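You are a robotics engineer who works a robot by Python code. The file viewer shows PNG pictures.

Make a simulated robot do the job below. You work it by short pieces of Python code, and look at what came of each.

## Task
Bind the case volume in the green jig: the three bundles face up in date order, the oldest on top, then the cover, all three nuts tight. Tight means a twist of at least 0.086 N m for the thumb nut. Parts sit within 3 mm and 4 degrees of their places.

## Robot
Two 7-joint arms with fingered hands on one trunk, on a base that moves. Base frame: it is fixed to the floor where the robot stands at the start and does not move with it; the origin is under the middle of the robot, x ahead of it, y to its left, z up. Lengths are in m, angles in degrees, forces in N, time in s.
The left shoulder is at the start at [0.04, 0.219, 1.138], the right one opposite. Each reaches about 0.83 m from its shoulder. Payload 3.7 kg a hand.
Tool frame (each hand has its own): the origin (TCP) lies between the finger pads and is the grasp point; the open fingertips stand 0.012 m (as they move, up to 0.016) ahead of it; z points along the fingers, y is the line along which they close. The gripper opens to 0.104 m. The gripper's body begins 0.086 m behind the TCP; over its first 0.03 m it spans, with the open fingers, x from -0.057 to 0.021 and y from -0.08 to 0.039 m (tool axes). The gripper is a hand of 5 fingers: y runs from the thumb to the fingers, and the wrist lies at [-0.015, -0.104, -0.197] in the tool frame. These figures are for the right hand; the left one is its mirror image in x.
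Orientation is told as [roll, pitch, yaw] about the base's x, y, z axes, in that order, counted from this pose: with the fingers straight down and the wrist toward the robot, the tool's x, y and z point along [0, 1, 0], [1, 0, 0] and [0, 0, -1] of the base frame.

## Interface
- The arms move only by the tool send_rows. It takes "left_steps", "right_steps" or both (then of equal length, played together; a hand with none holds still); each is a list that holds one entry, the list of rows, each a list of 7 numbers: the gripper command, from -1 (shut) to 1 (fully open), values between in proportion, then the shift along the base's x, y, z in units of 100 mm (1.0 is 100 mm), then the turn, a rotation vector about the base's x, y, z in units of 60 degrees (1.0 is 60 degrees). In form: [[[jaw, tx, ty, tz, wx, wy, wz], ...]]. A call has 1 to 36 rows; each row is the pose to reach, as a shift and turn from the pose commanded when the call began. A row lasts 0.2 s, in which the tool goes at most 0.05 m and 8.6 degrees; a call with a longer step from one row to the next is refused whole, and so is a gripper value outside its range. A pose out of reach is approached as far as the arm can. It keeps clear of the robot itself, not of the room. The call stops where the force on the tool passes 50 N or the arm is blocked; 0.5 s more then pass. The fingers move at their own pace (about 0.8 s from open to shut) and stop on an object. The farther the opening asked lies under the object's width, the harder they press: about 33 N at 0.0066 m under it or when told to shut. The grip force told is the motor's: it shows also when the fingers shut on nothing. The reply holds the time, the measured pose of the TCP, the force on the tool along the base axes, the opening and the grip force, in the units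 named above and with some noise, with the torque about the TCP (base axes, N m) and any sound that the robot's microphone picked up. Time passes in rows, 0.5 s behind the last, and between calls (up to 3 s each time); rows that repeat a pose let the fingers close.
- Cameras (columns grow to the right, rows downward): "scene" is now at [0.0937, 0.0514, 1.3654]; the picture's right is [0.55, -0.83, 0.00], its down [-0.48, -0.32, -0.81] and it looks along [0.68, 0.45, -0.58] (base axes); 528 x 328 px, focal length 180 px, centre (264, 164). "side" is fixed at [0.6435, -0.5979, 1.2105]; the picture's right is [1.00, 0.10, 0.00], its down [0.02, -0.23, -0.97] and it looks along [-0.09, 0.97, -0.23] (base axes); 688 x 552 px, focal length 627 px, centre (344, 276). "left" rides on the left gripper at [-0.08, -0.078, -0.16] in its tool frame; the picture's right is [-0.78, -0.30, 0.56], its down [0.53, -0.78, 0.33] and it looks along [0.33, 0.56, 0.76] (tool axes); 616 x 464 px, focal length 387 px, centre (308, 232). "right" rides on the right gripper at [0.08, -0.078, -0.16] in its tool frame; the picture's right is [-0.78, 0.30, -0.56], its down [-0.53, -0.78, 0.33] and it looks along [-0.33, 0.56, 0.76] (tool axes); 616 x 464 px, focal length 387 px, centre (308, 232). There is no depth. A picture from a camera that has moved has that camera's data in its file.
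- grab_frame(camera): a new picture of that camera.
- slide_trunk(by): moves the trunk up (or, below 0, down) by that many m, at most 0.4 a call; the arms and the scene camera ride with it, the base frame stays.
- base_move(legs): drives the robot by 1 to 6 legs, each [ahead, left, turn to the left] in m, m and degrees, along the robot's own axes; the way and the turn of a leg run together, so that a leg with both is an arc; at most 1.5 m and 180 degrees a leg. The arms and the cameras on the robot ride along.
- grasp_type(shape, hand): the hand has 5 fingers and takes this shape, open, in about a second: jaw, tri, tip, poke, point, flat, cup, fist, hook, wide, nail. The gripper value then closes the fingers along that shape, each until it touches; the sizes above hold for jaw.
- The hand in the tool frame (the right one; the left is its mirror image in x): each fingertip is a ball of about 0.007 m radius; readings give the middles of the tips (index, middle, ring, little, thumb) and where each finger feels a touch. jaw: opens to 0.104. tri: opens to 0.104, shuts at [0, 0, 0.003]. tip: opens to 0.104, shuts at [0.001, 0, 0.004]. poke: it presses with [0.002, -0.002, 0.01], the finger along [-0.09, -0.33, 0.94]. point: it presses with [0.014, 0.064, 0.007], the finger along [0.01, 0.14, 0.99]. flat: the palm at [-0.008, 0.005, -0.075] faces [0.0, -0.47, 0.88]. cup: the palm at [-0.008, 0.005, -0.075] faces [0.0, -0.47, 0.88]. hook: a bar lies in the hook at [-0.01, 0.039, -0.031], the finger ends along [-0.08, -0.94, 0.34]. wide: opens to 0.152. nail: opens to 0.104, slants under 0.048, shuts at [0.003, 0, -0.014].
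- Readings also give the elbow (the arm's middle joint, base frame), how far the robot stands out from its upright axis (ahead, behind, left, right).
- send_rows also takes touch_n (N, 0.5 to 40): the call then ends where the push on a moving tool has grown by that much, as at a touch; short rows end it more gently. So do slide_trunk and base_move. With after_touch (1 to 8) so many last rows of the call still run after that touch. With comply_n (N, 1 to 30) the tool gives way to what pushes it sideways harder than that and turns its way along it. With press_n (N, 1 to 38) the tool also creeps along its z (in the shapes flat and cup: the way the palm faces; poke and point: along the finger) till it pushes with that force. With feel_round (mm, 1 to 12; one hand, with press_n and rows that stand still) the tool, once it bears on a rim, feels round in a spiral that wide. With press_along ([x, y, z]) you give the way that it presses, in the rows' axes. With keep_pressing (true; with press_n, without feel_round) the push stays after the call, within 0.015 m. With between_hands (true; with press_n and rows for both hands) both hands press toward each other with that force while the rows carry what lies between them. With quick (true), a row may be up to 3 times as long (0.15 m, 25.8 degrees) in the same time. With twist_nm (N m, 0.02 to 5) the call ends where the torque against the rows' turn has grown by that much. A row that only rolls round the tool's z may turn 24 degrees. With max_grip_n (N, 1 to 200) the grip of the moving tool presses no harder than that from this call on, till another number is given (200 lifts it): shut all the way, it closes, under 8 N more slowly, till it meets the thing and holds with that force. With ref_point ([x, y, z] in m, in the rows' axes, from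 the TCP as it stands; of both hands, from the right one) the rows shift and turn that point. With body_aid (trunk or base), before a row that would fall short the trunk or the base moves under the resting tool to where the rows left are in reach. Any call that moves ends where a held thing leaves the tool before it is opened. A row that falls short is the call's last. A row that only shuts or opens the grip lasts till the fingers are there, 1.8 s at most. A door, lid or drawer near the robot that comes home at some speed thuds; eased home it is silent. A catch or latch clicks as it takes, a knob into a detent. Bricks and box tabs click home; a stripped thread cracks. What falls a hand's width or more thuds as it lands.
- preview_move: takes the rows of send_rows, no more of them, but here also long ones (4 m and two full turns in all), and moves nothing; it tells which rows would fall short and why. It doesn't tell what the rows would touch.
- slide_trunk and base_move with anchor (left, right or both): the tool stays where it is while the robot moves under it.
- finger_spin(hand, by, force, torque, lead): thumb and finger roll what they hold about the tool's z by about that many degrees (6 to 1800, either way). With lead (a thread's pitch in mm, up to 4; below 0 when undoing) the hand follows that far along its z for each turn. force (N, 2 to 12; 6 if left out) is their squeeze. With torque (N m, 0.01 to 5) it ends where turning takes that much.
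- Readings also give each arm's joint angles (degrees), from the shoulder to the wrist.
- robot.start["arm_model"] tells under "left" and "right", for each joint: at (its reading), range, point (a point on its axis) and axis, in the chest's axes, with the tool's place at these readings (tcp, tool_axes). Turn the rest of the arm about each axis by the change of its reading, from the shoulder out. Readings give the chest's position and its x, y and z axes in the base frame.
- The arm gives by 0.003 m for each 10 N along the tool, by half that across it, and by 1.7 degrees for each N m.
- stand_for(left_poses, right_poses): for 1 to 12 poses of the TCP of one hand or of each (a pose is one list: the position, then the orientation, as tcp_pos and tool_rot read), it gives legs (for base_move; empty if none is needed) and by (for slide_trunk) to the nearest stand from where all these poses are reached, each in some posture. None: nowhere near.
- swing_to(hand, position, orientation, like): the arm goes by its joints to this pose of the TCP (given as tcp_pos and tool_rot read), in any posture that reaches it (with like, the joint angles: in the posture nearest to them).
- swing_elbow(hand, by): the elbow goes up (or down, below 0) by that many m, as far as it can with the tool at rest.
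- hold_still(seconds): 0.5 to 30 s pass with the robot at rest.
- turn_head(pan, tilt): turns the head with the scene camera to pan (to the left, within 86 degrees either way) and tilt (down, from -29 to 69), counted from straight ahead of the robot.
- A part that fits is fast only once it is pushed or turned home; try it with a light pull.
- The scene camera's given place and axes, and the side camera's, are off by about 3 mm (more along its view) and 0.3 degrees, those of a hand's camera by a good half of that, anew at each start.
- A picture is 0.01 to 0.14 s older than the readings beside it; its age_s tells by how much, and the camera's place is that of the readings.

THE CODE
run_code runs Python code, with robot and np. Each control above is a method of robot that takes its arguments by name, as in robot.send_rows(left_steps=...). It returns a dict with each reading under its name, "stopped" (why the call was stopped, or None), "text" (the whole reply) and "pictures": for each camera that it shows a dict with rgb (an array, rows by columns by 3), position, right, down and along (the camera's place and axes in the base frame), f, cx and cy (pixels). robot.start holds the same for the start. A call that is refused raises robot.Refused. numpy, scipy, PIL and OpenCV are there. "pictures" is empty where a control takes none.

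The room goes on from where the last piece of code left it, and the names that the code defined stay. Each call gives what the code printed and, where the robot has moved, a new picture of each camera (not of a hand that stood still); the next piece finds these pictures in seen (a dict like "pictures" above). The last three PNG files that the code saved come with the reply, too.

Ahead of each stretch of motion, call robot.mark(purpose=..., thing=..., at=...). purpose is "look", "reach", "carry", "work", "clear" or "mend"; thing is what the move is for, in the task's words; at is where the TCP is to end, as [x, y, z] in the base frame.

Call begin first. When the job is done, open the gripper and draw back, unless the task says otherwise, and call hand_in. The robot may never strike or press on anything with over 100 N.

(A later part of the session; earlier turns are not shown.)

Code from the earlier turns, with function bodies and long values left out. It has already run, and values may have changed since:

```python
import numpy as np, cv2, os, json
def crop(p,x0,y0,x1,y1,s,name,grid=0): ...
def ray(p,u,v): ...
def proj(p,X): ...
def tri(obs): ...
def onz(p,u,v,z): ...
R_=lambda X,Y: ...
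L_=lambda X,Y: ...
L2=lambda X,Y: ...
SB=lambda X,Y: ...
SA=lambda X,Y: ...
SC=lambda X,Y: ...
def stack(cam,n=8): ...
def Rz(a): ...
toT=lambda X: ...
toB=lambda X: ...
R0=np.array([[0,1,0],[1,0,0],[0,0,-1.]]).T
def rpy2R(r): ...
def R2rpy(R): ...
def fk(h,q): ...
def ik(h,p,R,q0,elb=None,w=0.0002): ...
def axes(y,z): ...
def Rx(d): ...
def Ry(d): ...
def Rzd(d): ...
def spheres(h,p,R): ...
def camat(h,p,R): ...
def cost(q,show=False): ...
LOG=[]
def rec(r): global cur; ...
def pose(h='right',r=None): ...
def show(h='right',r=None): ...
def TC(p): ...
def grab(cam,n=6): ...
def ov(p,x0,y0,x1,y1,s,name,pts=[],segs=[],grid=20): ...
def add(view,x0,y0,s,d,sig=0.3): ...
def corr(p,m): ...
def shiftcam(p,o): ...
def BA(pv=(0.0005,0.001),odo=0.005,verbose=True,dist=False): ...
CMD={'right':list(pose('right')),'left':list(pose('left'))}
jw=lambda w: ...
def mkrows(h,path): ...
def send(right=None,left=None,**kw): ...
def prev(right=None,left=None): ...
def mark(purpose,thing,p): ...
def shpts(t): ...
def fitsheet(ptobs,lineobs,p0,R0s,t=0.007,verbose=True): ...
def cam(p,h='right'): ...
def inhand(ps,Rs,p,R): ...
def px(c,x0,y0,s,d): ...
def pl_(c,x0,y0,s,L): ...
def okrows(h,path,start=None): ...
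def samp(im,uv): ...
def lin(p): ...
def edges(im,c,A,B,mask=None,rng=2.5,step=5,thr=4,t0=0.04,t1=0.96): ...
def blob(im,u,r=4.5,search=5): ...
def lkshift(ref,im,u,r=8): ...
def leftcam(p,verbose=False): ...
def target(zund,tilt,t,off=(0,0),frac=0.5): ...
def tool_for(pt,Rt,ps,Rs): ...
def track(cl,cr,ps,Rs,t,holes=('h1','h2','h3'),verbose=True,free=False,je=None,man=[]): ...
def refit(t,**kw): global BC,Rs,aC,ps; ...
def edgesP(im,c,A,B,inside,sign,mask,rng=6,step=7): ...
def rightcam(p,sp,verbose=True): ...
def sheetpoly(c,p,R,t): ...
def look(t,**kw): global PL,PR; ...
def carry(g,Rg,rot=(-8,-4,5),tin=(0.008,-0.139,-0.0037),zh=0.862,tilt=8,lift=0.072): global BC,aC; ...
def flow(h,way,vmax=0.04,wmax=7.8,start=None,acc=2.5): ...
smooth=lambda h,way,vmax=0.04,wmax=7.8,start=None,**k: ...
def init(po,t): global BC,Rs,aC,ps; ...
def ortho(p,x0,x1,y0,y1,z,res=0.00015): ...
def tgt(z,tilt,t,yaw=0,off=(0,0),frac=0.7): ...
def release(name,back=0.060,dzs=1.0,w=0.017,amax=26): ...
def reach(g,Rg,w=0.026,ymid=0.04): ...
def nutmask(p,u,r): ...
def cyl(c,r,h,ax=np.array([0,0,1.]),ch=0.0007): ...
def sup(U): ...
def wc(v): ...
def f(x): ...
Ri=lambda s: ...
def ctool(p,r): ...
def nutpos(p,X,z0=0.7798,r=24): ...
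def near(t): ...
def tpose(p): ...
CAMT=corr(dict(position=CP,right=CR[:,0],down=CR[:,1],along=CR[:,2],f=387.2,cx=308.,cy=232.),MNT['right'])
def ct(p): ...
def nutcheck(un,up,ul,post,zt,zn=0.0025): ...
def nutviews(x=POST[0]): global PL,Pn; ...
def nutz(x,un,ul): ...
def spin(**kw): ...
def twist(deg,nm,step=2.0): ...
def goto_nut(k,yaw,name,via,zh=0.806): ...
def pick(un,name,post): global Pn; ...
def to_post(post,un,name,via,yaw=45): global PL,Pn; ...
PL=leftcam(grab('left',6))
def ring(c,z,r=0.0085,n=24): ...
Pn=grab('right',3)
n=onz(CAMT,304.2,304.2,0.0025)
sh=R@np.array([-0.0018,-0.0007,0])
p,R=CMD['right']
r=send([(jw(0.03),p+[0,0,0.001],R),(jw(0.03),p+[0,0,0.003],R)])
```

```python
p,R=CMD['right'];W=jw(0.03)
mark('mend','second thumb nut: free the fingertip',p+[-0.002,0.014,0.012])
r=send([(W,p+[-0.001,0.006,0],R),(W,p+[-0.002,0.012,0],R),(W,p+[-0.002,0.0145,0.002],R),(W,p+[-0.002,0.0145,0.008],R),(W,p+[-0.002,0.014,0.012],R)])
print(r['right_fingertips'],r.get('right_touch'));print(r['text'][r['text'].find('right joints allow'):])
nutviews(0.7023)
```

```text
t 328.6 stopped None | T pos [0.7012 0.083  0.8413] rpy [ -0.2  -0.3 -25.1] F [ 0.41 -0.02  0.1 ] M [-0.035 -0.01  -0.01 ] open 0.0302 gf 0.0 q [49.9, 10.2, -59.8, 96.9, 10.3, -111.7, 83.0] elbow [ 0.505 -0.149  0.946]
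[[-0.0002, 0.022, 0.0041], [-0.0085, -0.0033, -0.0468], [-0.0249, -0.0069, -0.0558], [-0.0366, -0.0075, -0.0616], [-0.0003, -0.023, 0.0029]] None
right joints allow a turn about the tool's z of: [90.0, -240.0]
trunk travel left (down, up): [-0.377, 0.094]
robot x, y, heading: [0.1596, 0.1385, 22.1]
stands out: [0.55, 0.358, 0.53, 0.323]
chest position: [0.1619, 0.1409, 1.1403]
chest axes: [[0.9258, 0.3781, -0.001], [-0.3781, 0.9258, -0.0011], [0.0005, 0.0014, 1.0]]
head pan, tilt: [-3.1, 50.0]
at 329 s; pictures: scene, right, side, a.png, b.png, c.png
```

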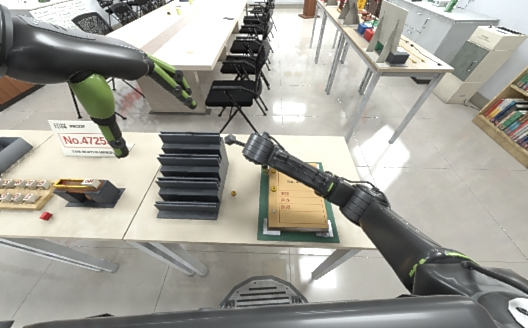

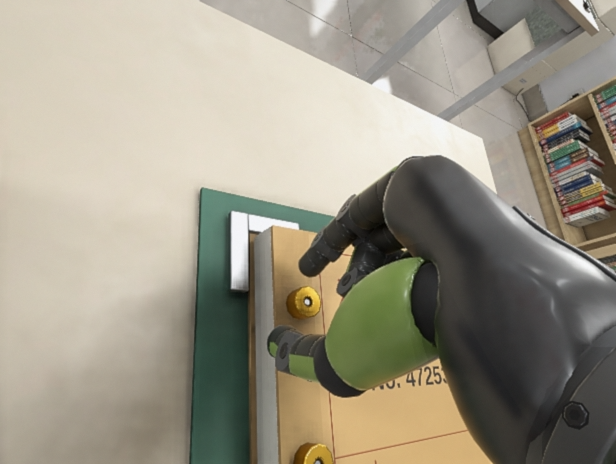

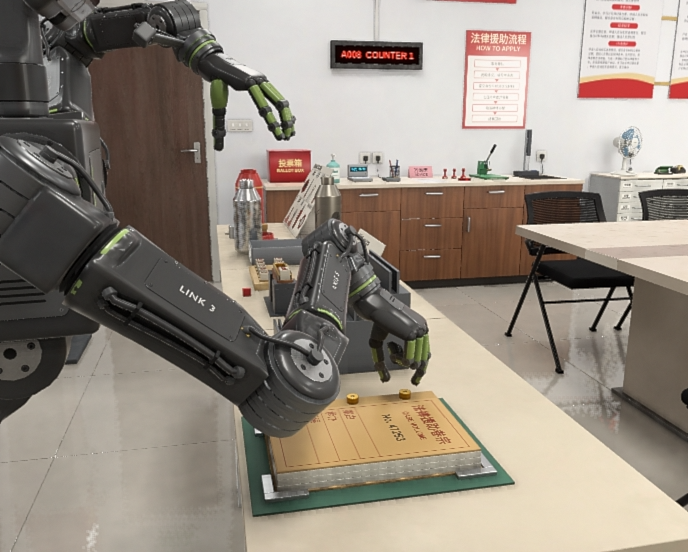

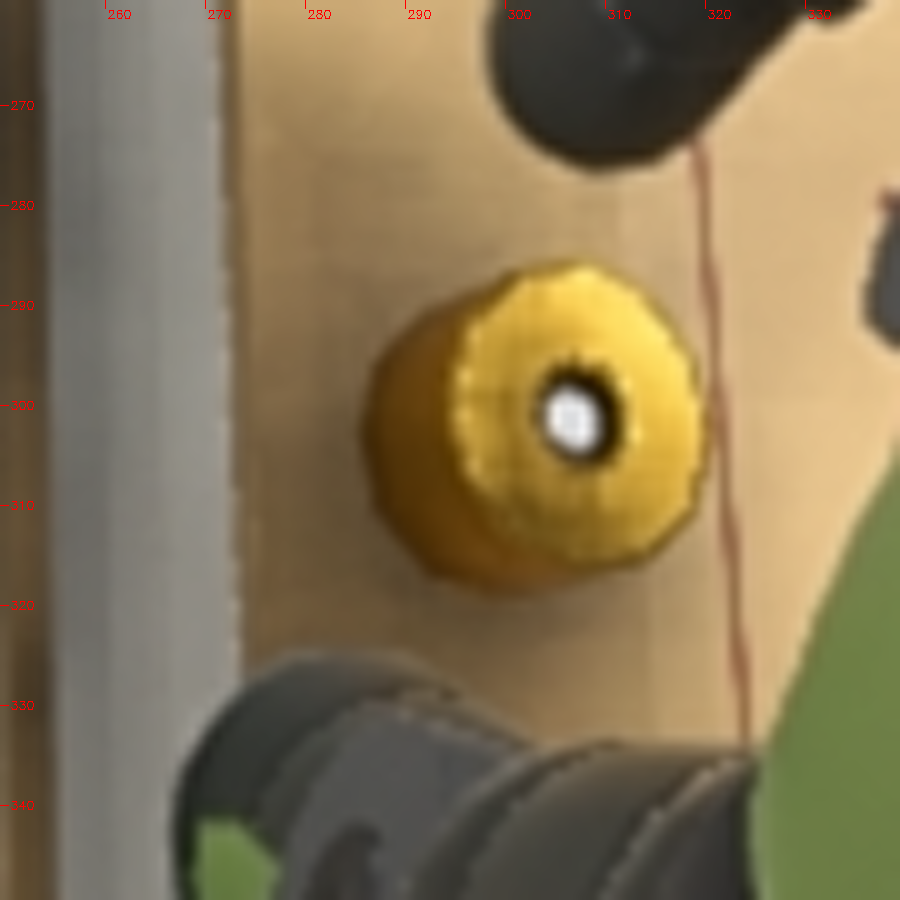

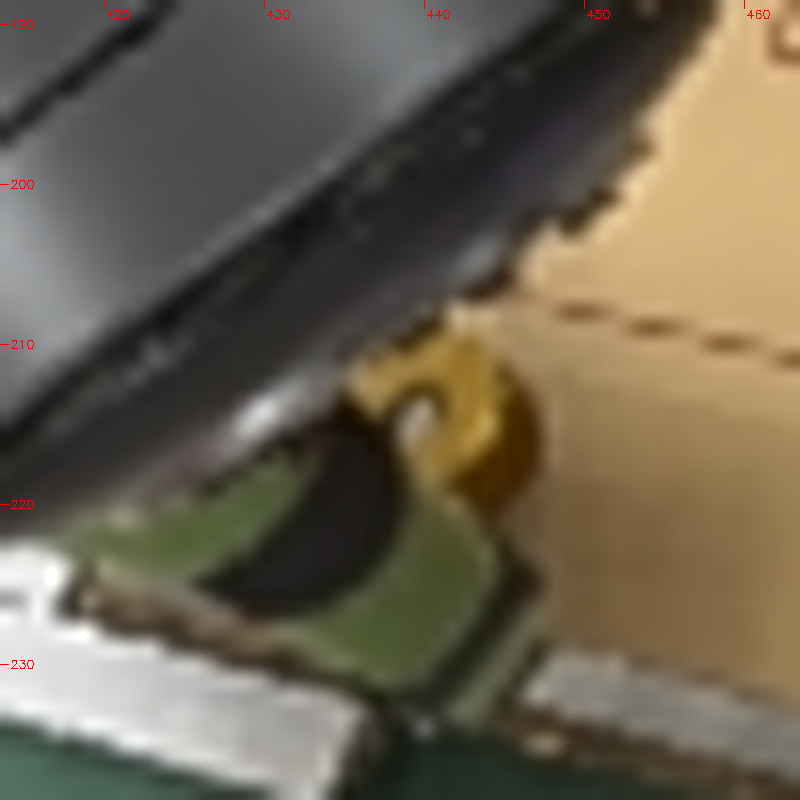

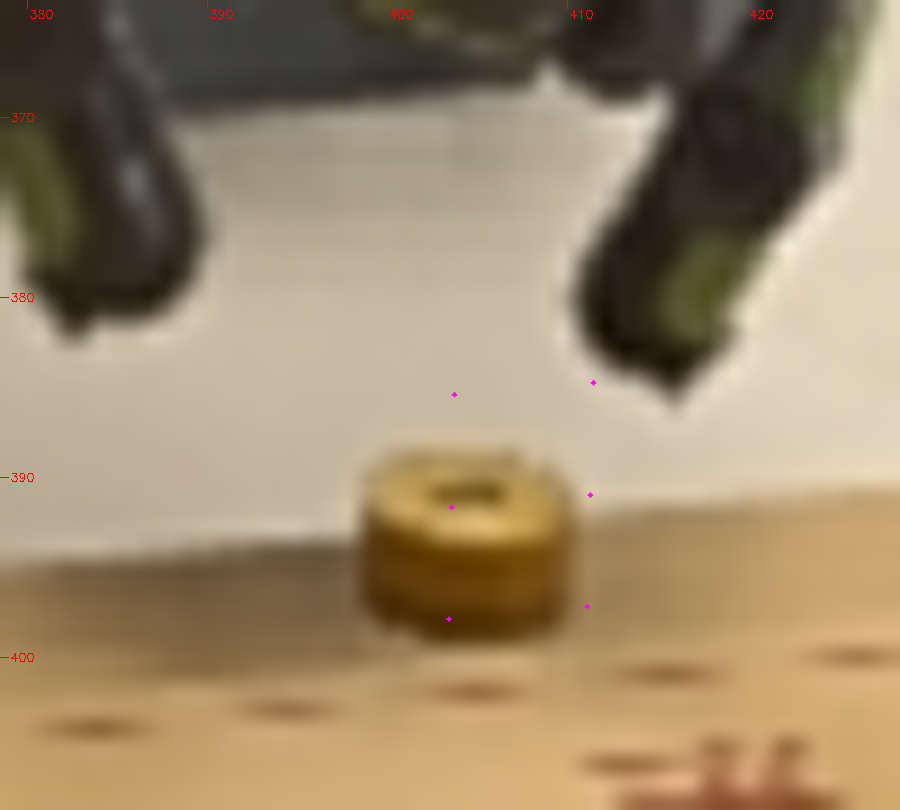

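```python
p,R=pose();pp=tpose(Pn)[0];print(p,pp)
n=onz(CAMT,307.3,301.0,(p[2]+pp[2])/2-0.8235);print(n,(p+pp)/2+R@n)
print(onz(PL,439.6,215.0,0.8235))
crop(Pn,190,180,340,330,6,'a.png',10)
S=grab('side',8);crop(S,245,380,520,520,4,'b.png',20)
crop(PL,380,150,616,330,4,'c.png',20)
```

```text
[0.7012 0.083  0.8413] [0.7019 0.0826 0.8411]
[-0.0114  0.0086  0.0177] [0.7046 0.0687 0.8236]
[0.7037 0.0676 0.8235]
at 329 s; pictures: a.png, b.png, c.png
```

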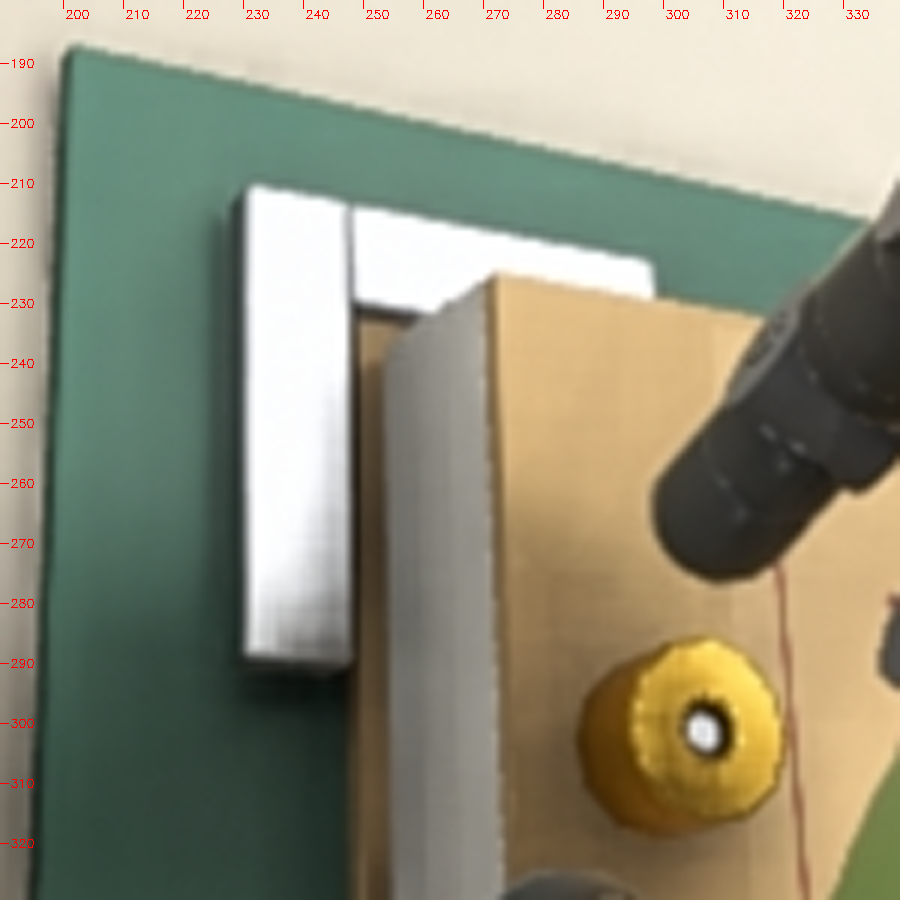

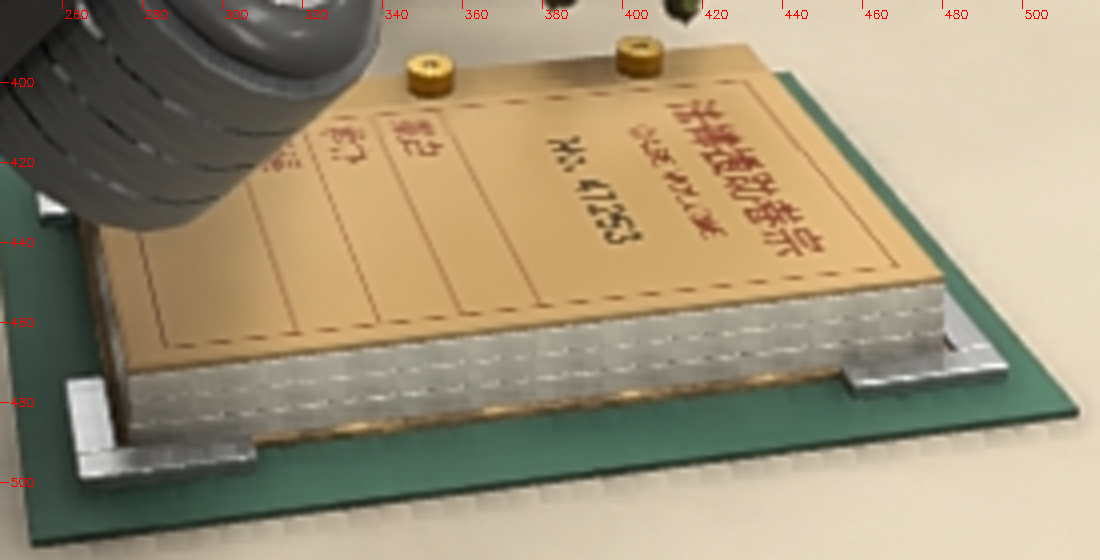

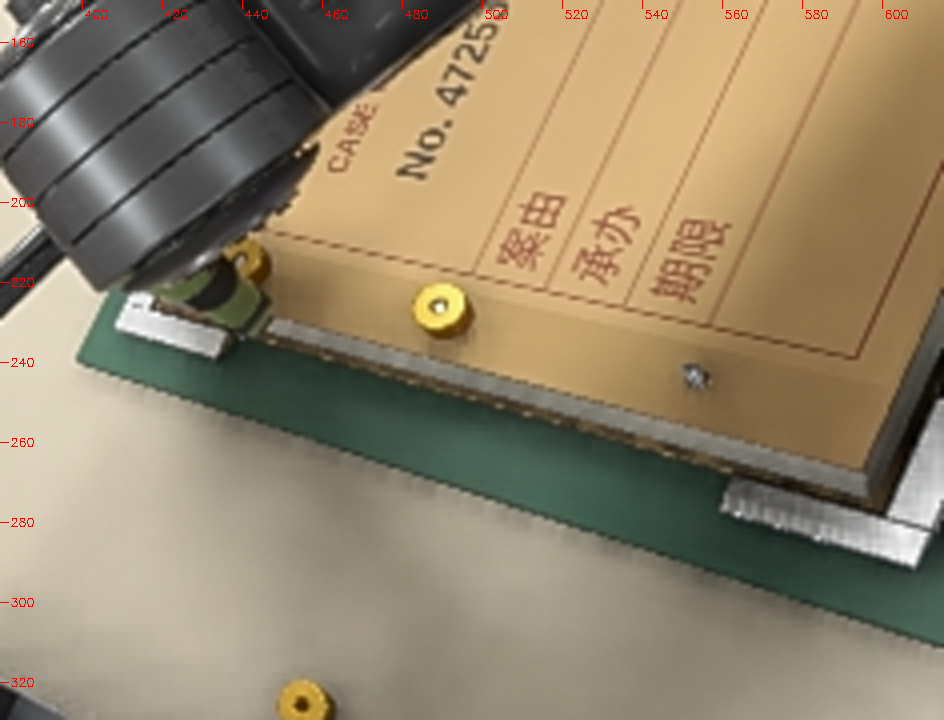

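```python
p,R=CMD['right'];Rn=Rzd(45)@R0;W=jw(0.028)
c=np.array([0.7042,0.0690,0.8295])
pa=smooth('right',[(W,np.array([0.7040,0.070,0.840]),Rzd(35)@R0),(W,c+[0,0,0.006],Rn),(W,c,Rn)],vmax=0.02,start=(W,p,R))
print(len(pa));prev(pa)
mark('mend','second thumb nut: grip it again to tighten it',c-[0,0,0.004])
r=send(pa)
nutviews(0.7035);print(tpose(Pn)[0])
```

```text
12
every row is in reach
right fingertips at the last pose, as now bent (base frame): [[0.661, 0.295, 0.825], [0.656, 0.269, 0.876], [0.67, 0.258, 0.885], [0.68, 0.252, 0.891], [0.641, 0.255, 0.826]]
t 331.5 stopped None | T pos [0.7031 0.0695 0.8284] rpy [-0.1  0.2 44.8] F [ 0.28  0.23 -0.1 ] M [ 0.032 -0.031  0.02 ] open 0.0279 gf 0.1 q [51.7, 31.5, -60.0, 101.1, 47.8, -67.2, 18.7] elbow [ 0.49  -0.26   0.976]
[0.7032 0.0705 0.8287]
at 331 s; pictures: scene, right, side, a.png, b.png, c.png
```

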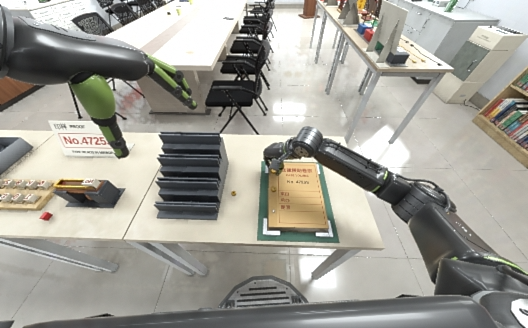

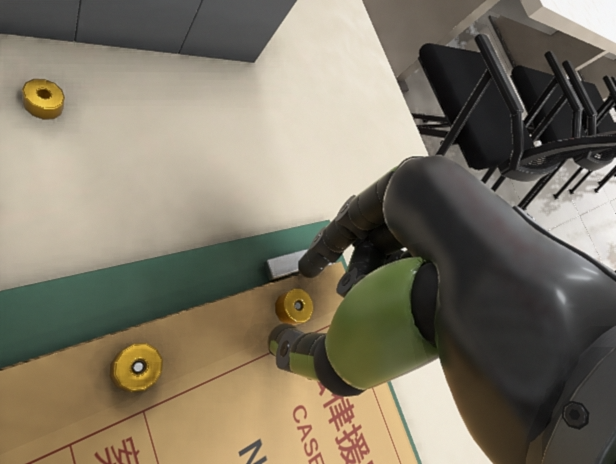

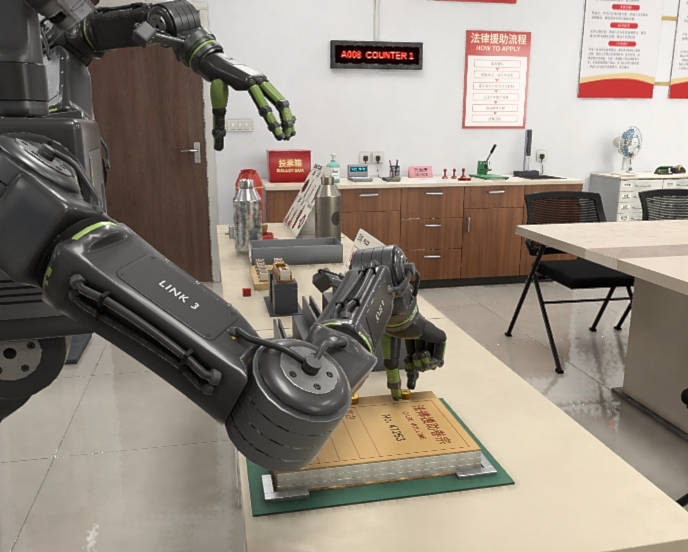

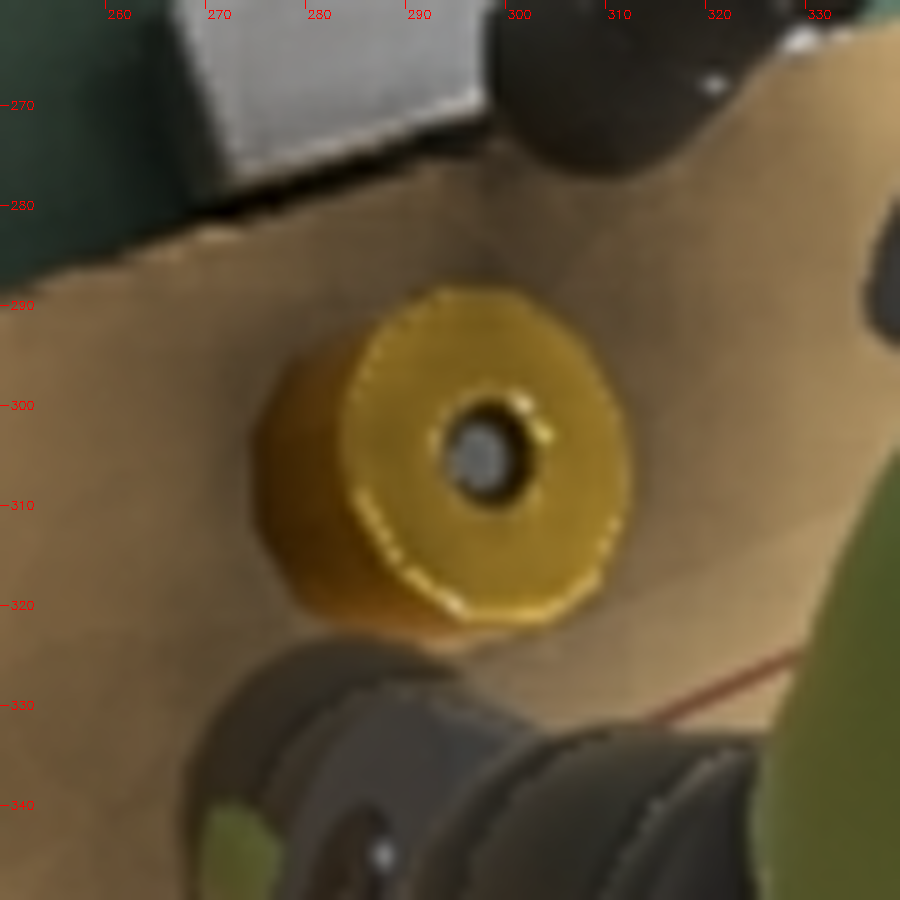

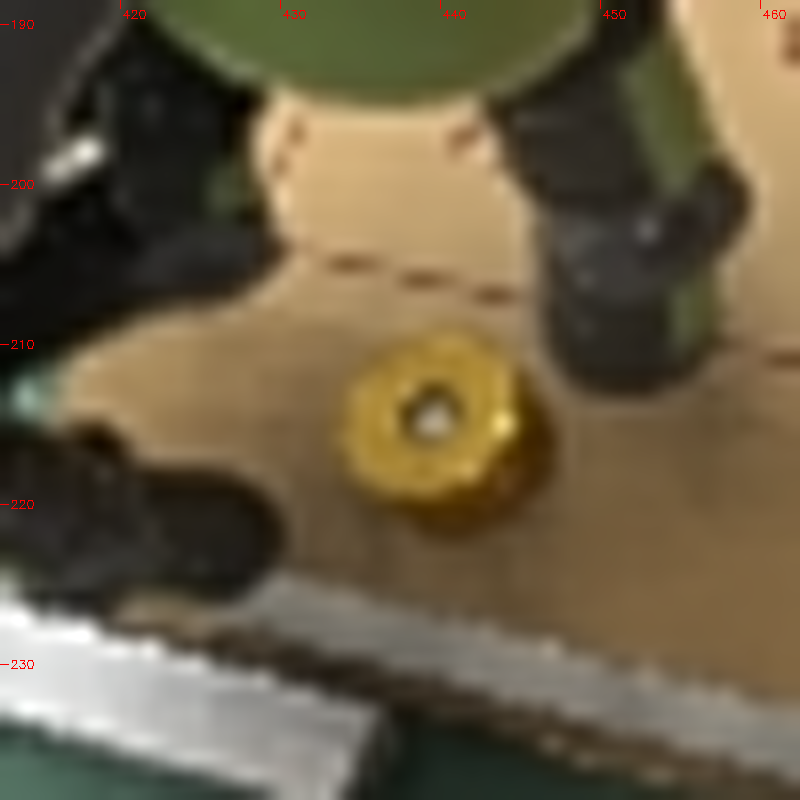

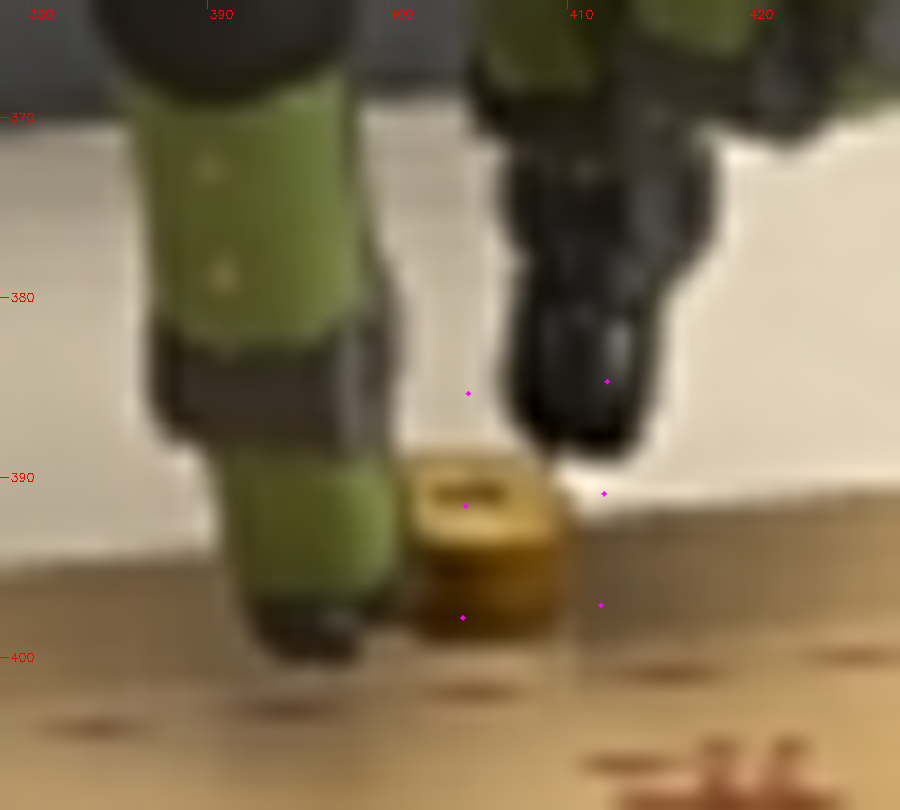

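```python
p,R=pose();pp=tpose(Pn)[0]
n=onz(CAMT,298.4,304.8,(p[2]+pp[2])/2-0.8235);print(n)
ft=np.array(cur['right_fingertips']);print(ft[0],ft[4])
def sil(cam,c,r=0.007,n=28):
    d=c-np.array(cam['position']);d/=np.linalg.norm(d);a=np.cross(d,[0.3,0.5,0.1]);a/=np.linalg.norm(a);b=np.cross(d,a)
    return [c+r*(np.cos(t)*a+np.sin(t)*b) for t in np.linspace(0,2*np.pi,n,endpoint=False)]+[c]
C=dict(CAMT);C['rgb']=Pn['rgb']
ov(C,255,245,345,360,8,'a.png',sil(C,ft[0])+sil(C,ft[4])+[ft[0]*s+ft[4]*(1-s) for s in np.linspace(0,1,21)],grid=10)
m=onz(PL,439.3,214.2,0.8235);print(m,R.T@(m-p))
ov(PL,415,190,465,240,18,'b.png',sil(PL,p+R@ft[0])+sil(PL,p+R@ft[4]),grid=10)
```

```text
[-0.0006 -0.0023  0.005 ]
[-0.0004  0.0208  0.0038] [-0.0001 -0.0215  0.003 ]
[0.7049 0.0659 0.8235] [-0.0038 -0.0012  0.0049]
at 331 s; pictures: a.png, b.png
```

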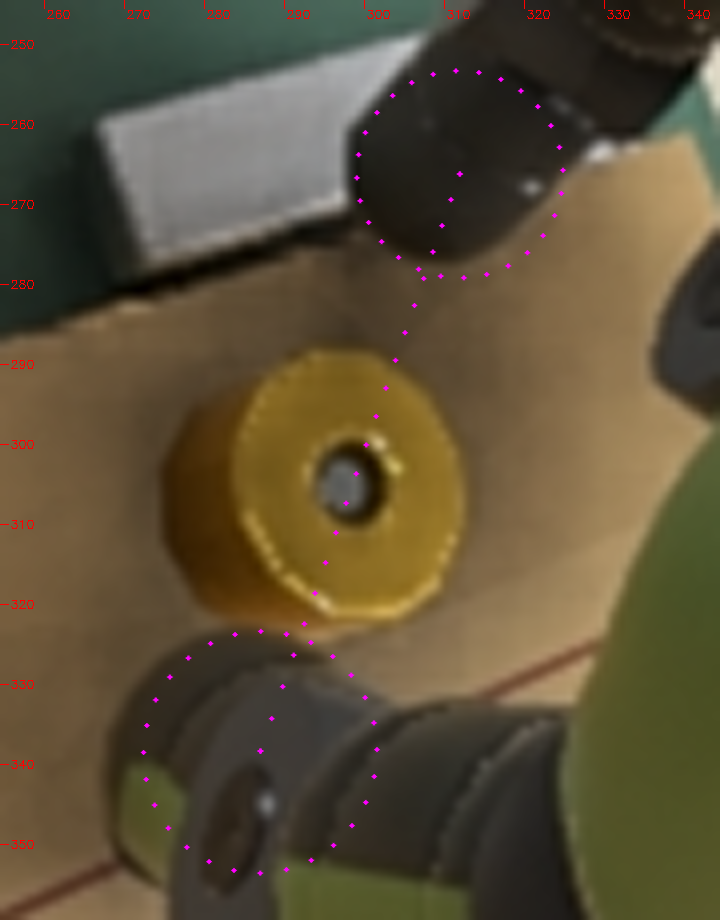

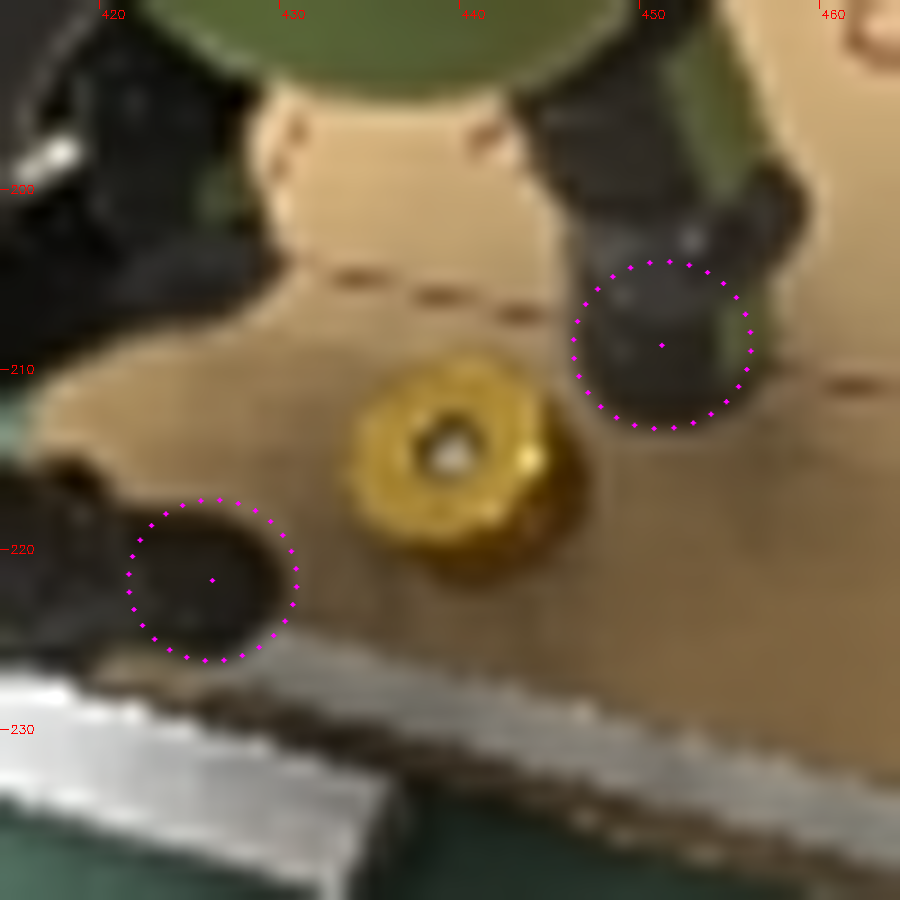

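```python
for l in LOG:
    if l['t']>95 and l.get('right_touch') and l['right_shape']=='tip':
        f=l['right_fingertips'];t=l['right_touch']
        print(l['t'],l['right_gripper_force'],l['right_opening'],'z',l['right_tcp_pos'][2],'idx',f[0],t[0],'th',f[4],t[4])
```

```text
96.2 7.5 0.0133 z 0.7923 idx [0.0009, 0.0138, 0.0041] [0.0011, 0.0095, 0.0055] th [0.0002, -0.0143, 0.0015] [-0.0011, -0.0075, 0.0029]
97.2 6.9 0.0108 z 0.8147 idx [0.0009, 0.0138, 0.0041] [0.0003, 0.009, 0.0037] th [0.0002, -0.0137, 0.0021] [0.0003, -0.0082, 0.0031]
100.3 7.2 0.0099 z 0.8505 idx [0.0, 0.0132, 0.0044] [0.0009, 0.0089, 0.0038] th [0.0005, -0.0142, 0.003] [-0.0006, -0.0076, 0.0027]
103.0 6.9 0.0119 z 0.8303 idx [0.0016, 0.0123, 0.0041] [0.0012, 0.0092, 0.0043] th [-0.0001, -0.0141, 0.0034] [0.0002, -0.0079, 0.0028]
210.7 0.2 0.0412 z 0.8258 idx [-0.0002, 0.0302, 0.0041] [0.0032, 0.0326, 0.0115] th [0.0001, -0.0282, 0.0024] [0.004, -0.0313, 0.0123]
216.1 17.7 0.0082 z 0.827 idx [0.0011, 0.0116, 0.0034] [0.0015, 0.0076, 0.0053] th [0.0005, -0.0134, 0.0036] [0.0001, -0.0098, 0.0032]
219.0 17.9 0.0075 z 0.8269 idx [0.0011, 0.0116, 0.0034] [-0.0001, 0.0081, 0.0049] th [-0.0021, -0.0138, 0.003] [-0.0006, -0.0102, 0.0034]
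219.5 18.0 0.0075 z 0.8269 idx [0.0011, 0.0116, 0.0034] [0.0005, 0.0085, 0.0056] th [-0.0021, -0.0138, 0.003] [0.0003, -0.0099, 0.0019]
220.0 18.3 0.0075 z 0.8269 idx [0.0011, 0.0116, 0.0034] [0.0, 0.0084, 0.0053] th [-0.0021, -0.0138, 0.003] [0.0004, -0.0099, 0.003]
220.5 17.8 0.0075 z 0.8269 idx [0.0011, 0.0116, 0.0034] [-0.0003, 0.0082, 0.0049] th [-0.0021, -0.0138, 0.003] [0.0, -0.0095, 0.0031]
226.7 0.1 0.0322 z 0.793 idx [0.0003, 0.0221, 0.0037] [0.003, 0.024, 0.0122] th [-0.0002, -0.0231, 0.0027] None
227.4 0.0 0.0184 z 0.7925 idx [0.0001, 0.016, 0.0038] [0.0026, 0.0179, 0.0118] th [-0.0008, -0.0159, 0.0032] None
228.6 7.3 0.0132 z 0.7931 idx [0.0009, 0.0136, 0.0037] [0.0015, 0.0101, 0.0056] th [0.0001, -0.013, 0.0029] [0.0004, -0.0079, 0.0025]
231.8 6.6 0.0121 z 0.8528 idx [0.001, 0.0127, 0.0036] [0.001, 0.0098, 0.0041] th [0.0019, -0.013, 0.0026] [0.0013, -0.0081, 0.0029]
232.6 7.1 0.0121 z 0.8404 idx [0.001, 0.0127, 0.0036] [0.0004, 0.0091, 0.0049] th [0.0019, -0.013, 0.0026] [0.0021, -0.0078, 0.0029]
234.6 7.7 0.0125 z 0.8289 idx [0.001, 0.0127, 0.0036] [0.0015, 0.0089, 0.0039] th [0.001, -0.0145, 0.0033] [0.0008, -0.0079, 0.003]
311.6 1.0 0.019 z 0.8265 idx [0.0012, 0.0139, 0.003] None th [-0.0006, -0.0161, 0.0026] [-0.0006, -0.01, 0.0028]
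318.4 17.8 0.0049 z 0.8254 idx [0.0018, 0.006, 0.0038] [-0.0001, 0.0069, 0.0055] th [-0.0007, -0.0111, 0.002] [-0.0021, -0.0088, 0.0015]
325.8 17.8 0.0029 z 0.8282 idx [0.0046, 0.0, 0.0017] [-0.0005, 0.0045, 0.0056] th [-0.011, -0.0036, 0.0] [-0.0108, -0.0053, 0.0072]
326.6 0.1 0.0248 z 0.8311 idx [0.0043, 0.0095, -0.0004] [-0.0012, 0.0087, 0.0066] th [0.0007, -0.0258, 0.0024] None
at 331 s; pictures: none, as the robot has not moved
```

```python
p,R=CMD['right'];q=p+R@np.array([-0.0023,-0.0012,0]);q[2]=0.8266
r=send([(jw(0.025),q+[0,0,0.001],R),(jw(0.021),q,R),(-1,q,R),(-1,q,R),(-1,q,R)],max_grip_n=7)
print(r['right_fingertips'],r.get('right_touch'))
nutviews(0.7035);print(tpose(Pn)[0])
```

```text
t 333.6 stopped None | T pos [0.7056 0.0679 0.8262] rpy [-0.1  0.2 44.8] F [-0.63 -0.01 -0.4 ] M [ 0.003  0.01  -0.04 ] open 0.0134 gf 7.0 q [51.4, 31.8, -59.9, 100.9, 47.8, -66.7, 18.4] elbow [ 0.488 -0.262  0.977]
[[0.0003, 0.0138, 0.0039], [-0.008, -0.0038, -0.0544], [-0.0251, -0.0076, -0.0627], [-0.0356, -0.008, -0.0684], [0.0014, -0.0151, 0.0038]] [[0.0018, 0.0079, 0.0043], None, None, None, [-0.0014, -0.009, 0.003]]
[0.7042 0.0667 0.8268]
at 334 s; pictures: scene, right, side, a.png, b.png, c.png
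```

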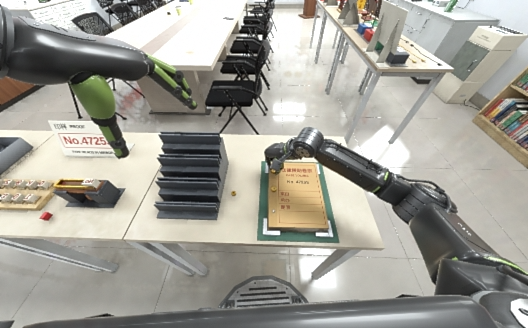

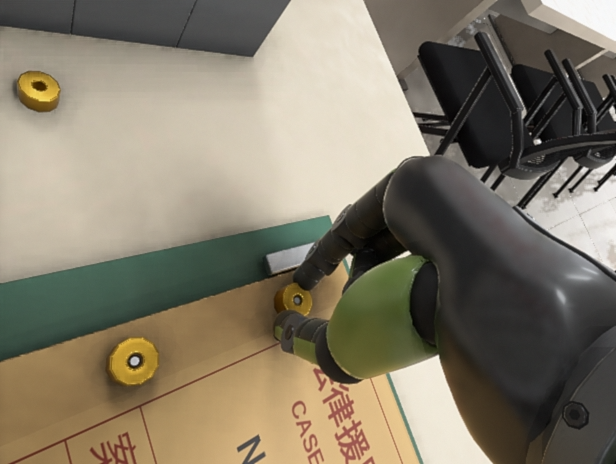

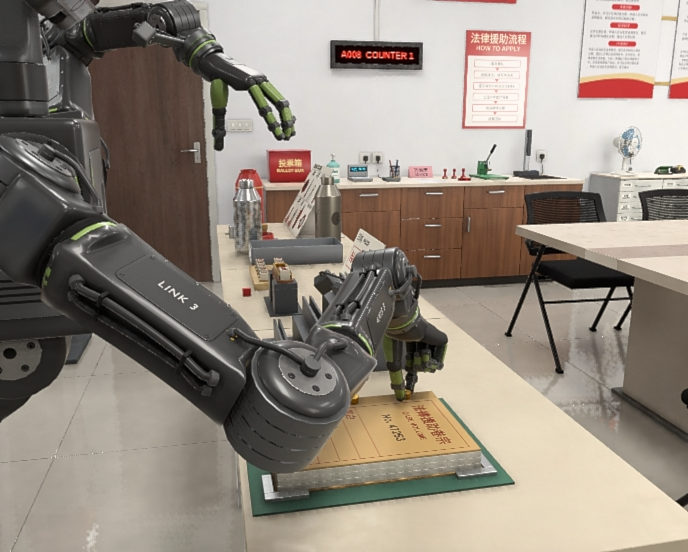

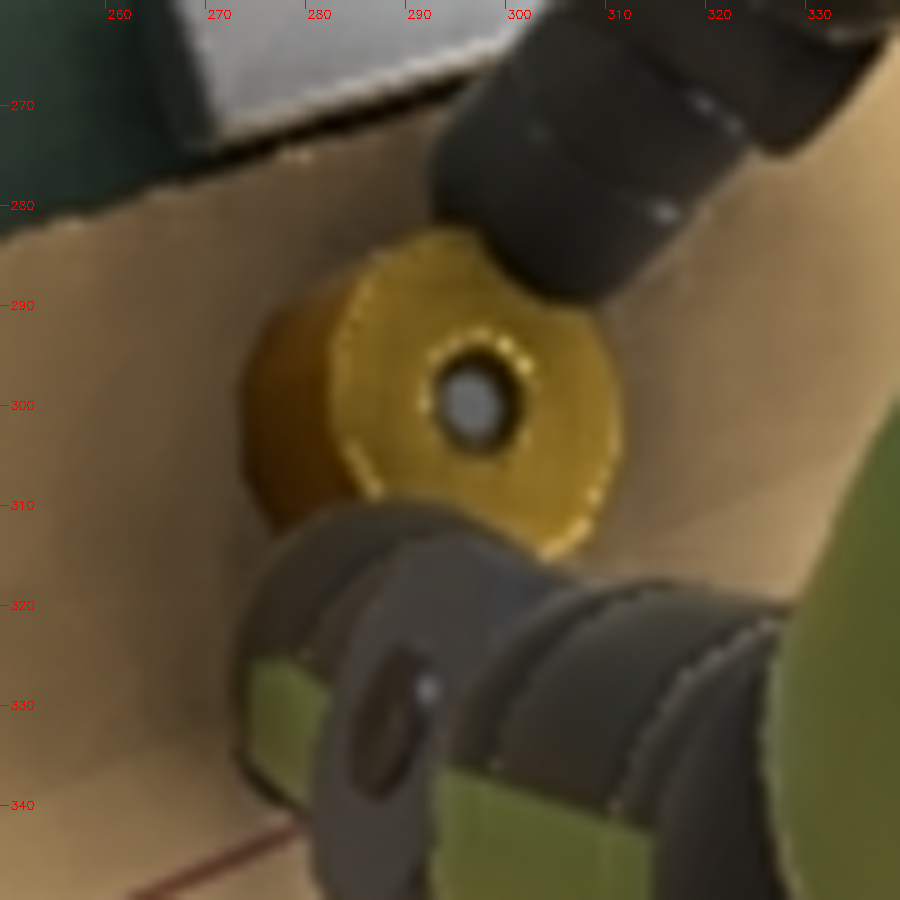

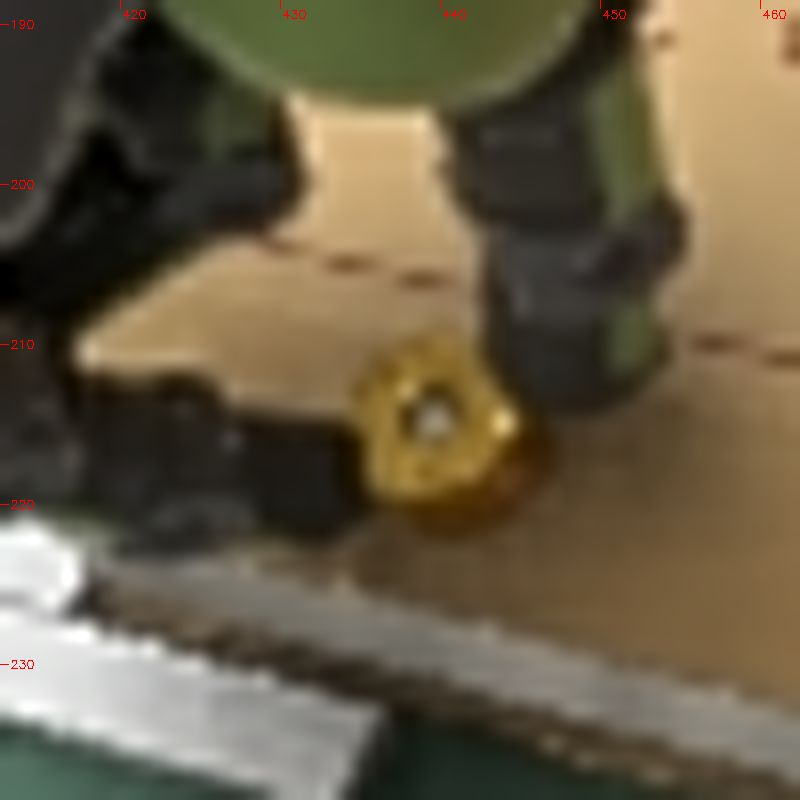

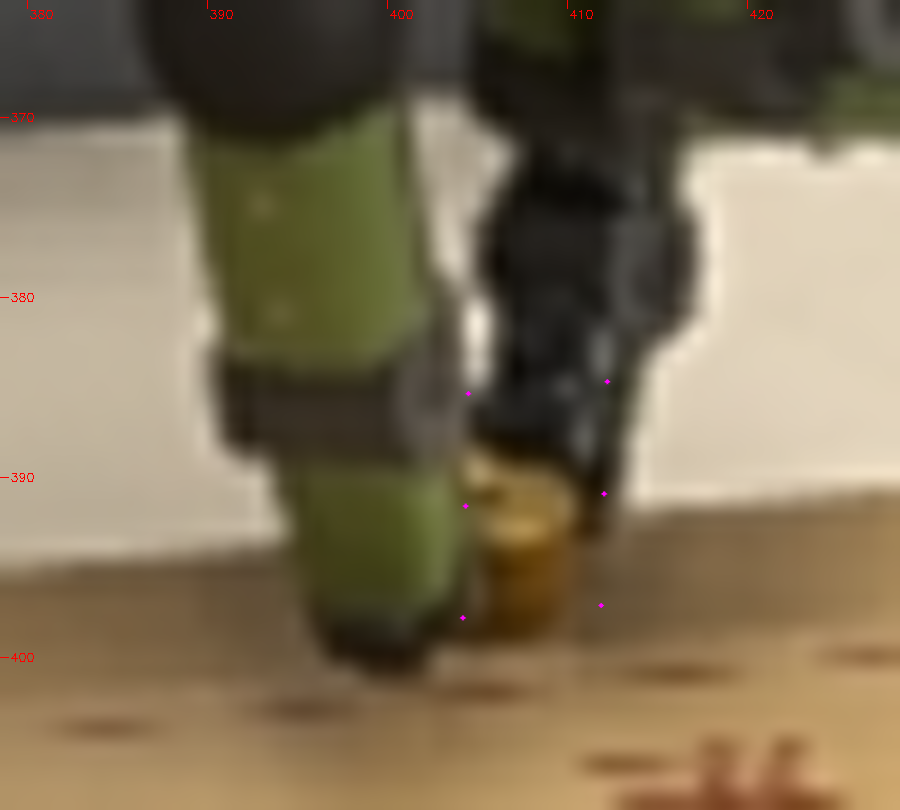

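```python
p,R=CMD['right']
mark('work','second thumb nut: tighten it',p)
r=send([(-1,p,R)]*2,max_grip_n=14);print(r['right_fingertips'][0],r['right_fingertips'][4],r.get('right_touch'))
f=r['right_fingertips']
def twist2(deg,nm,step=2.0,tn=4.0):
    p,R=CMD['right'];n=int(round(deg/step))
    r=send([(-1,p,Rzd(-step*(i+1))@R) for i in range(n)],twist_nm=nm,touch_n=tn)
    print(r['right_fingertips'][0],r['right_fingertips'][4],r.get('right_touch'),r['text'][r['text'].find('head pan'):][28:]);return r
if f[0][1]-f[4][1]>0.023:
    r=twist2(26,0.125)
    for i in range(2):
        r=rec(robot.hold_still(seconds=0.5));print(toT(r['right_force']).round(2),r['right_torque'])
nutviews(0.7035)
```

```text
t 334.9 stopped None | T pos [0.7055 0.0682 0.8262] rpy [-0.3  0.3 45.1] F [ 0.48 -1.82 -0.3 ] M [-0.029  0.009 -0.08 ] open 0.0134 gf 14.2 q [51.5, 31.7, -60.0, 100.7, 48.1, -66.7, 18.0] elbow [ 0.49  -0.264  0.975]
[0.0001, 0.0123, 0.0047] [0.0012, -0.0141, 0.0027] [[0.0017, 0.0078, 0.004], None, None, None, [0.0002, -0.0096, 0.0025]]
t 338.7 stopped None | T pos [0.7057 0.0682 0.8264] rpy [-0.2  0.3 19.4] F [ 0.22 -1.64 -0.6 ] M [-0.015 -0.016  0.07 ] open 0.012 gf 13.9 q [49.2, 27.0, -59.9, 104.7, 29.3, -80.5, 47.2] elbow [ 0.489 -0.242  0.96 ]
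[0.002, 0.0113, 0.0038] [-0.0018, -0.0132, 0.0036] [[0.0009, 0.007, 0.0042], None, None, None, [-0.0014, -0.0088, 0.0033]] 
[ 0.13 -1.61  0.9 ] [0.01, 0.01, 0.12]
[-0.06 -3.23 -0.6 ] [-0.02, 0.02, 0.13]
at 340 s; pictures: scene, right, side, a.png, b.png, c.png
```

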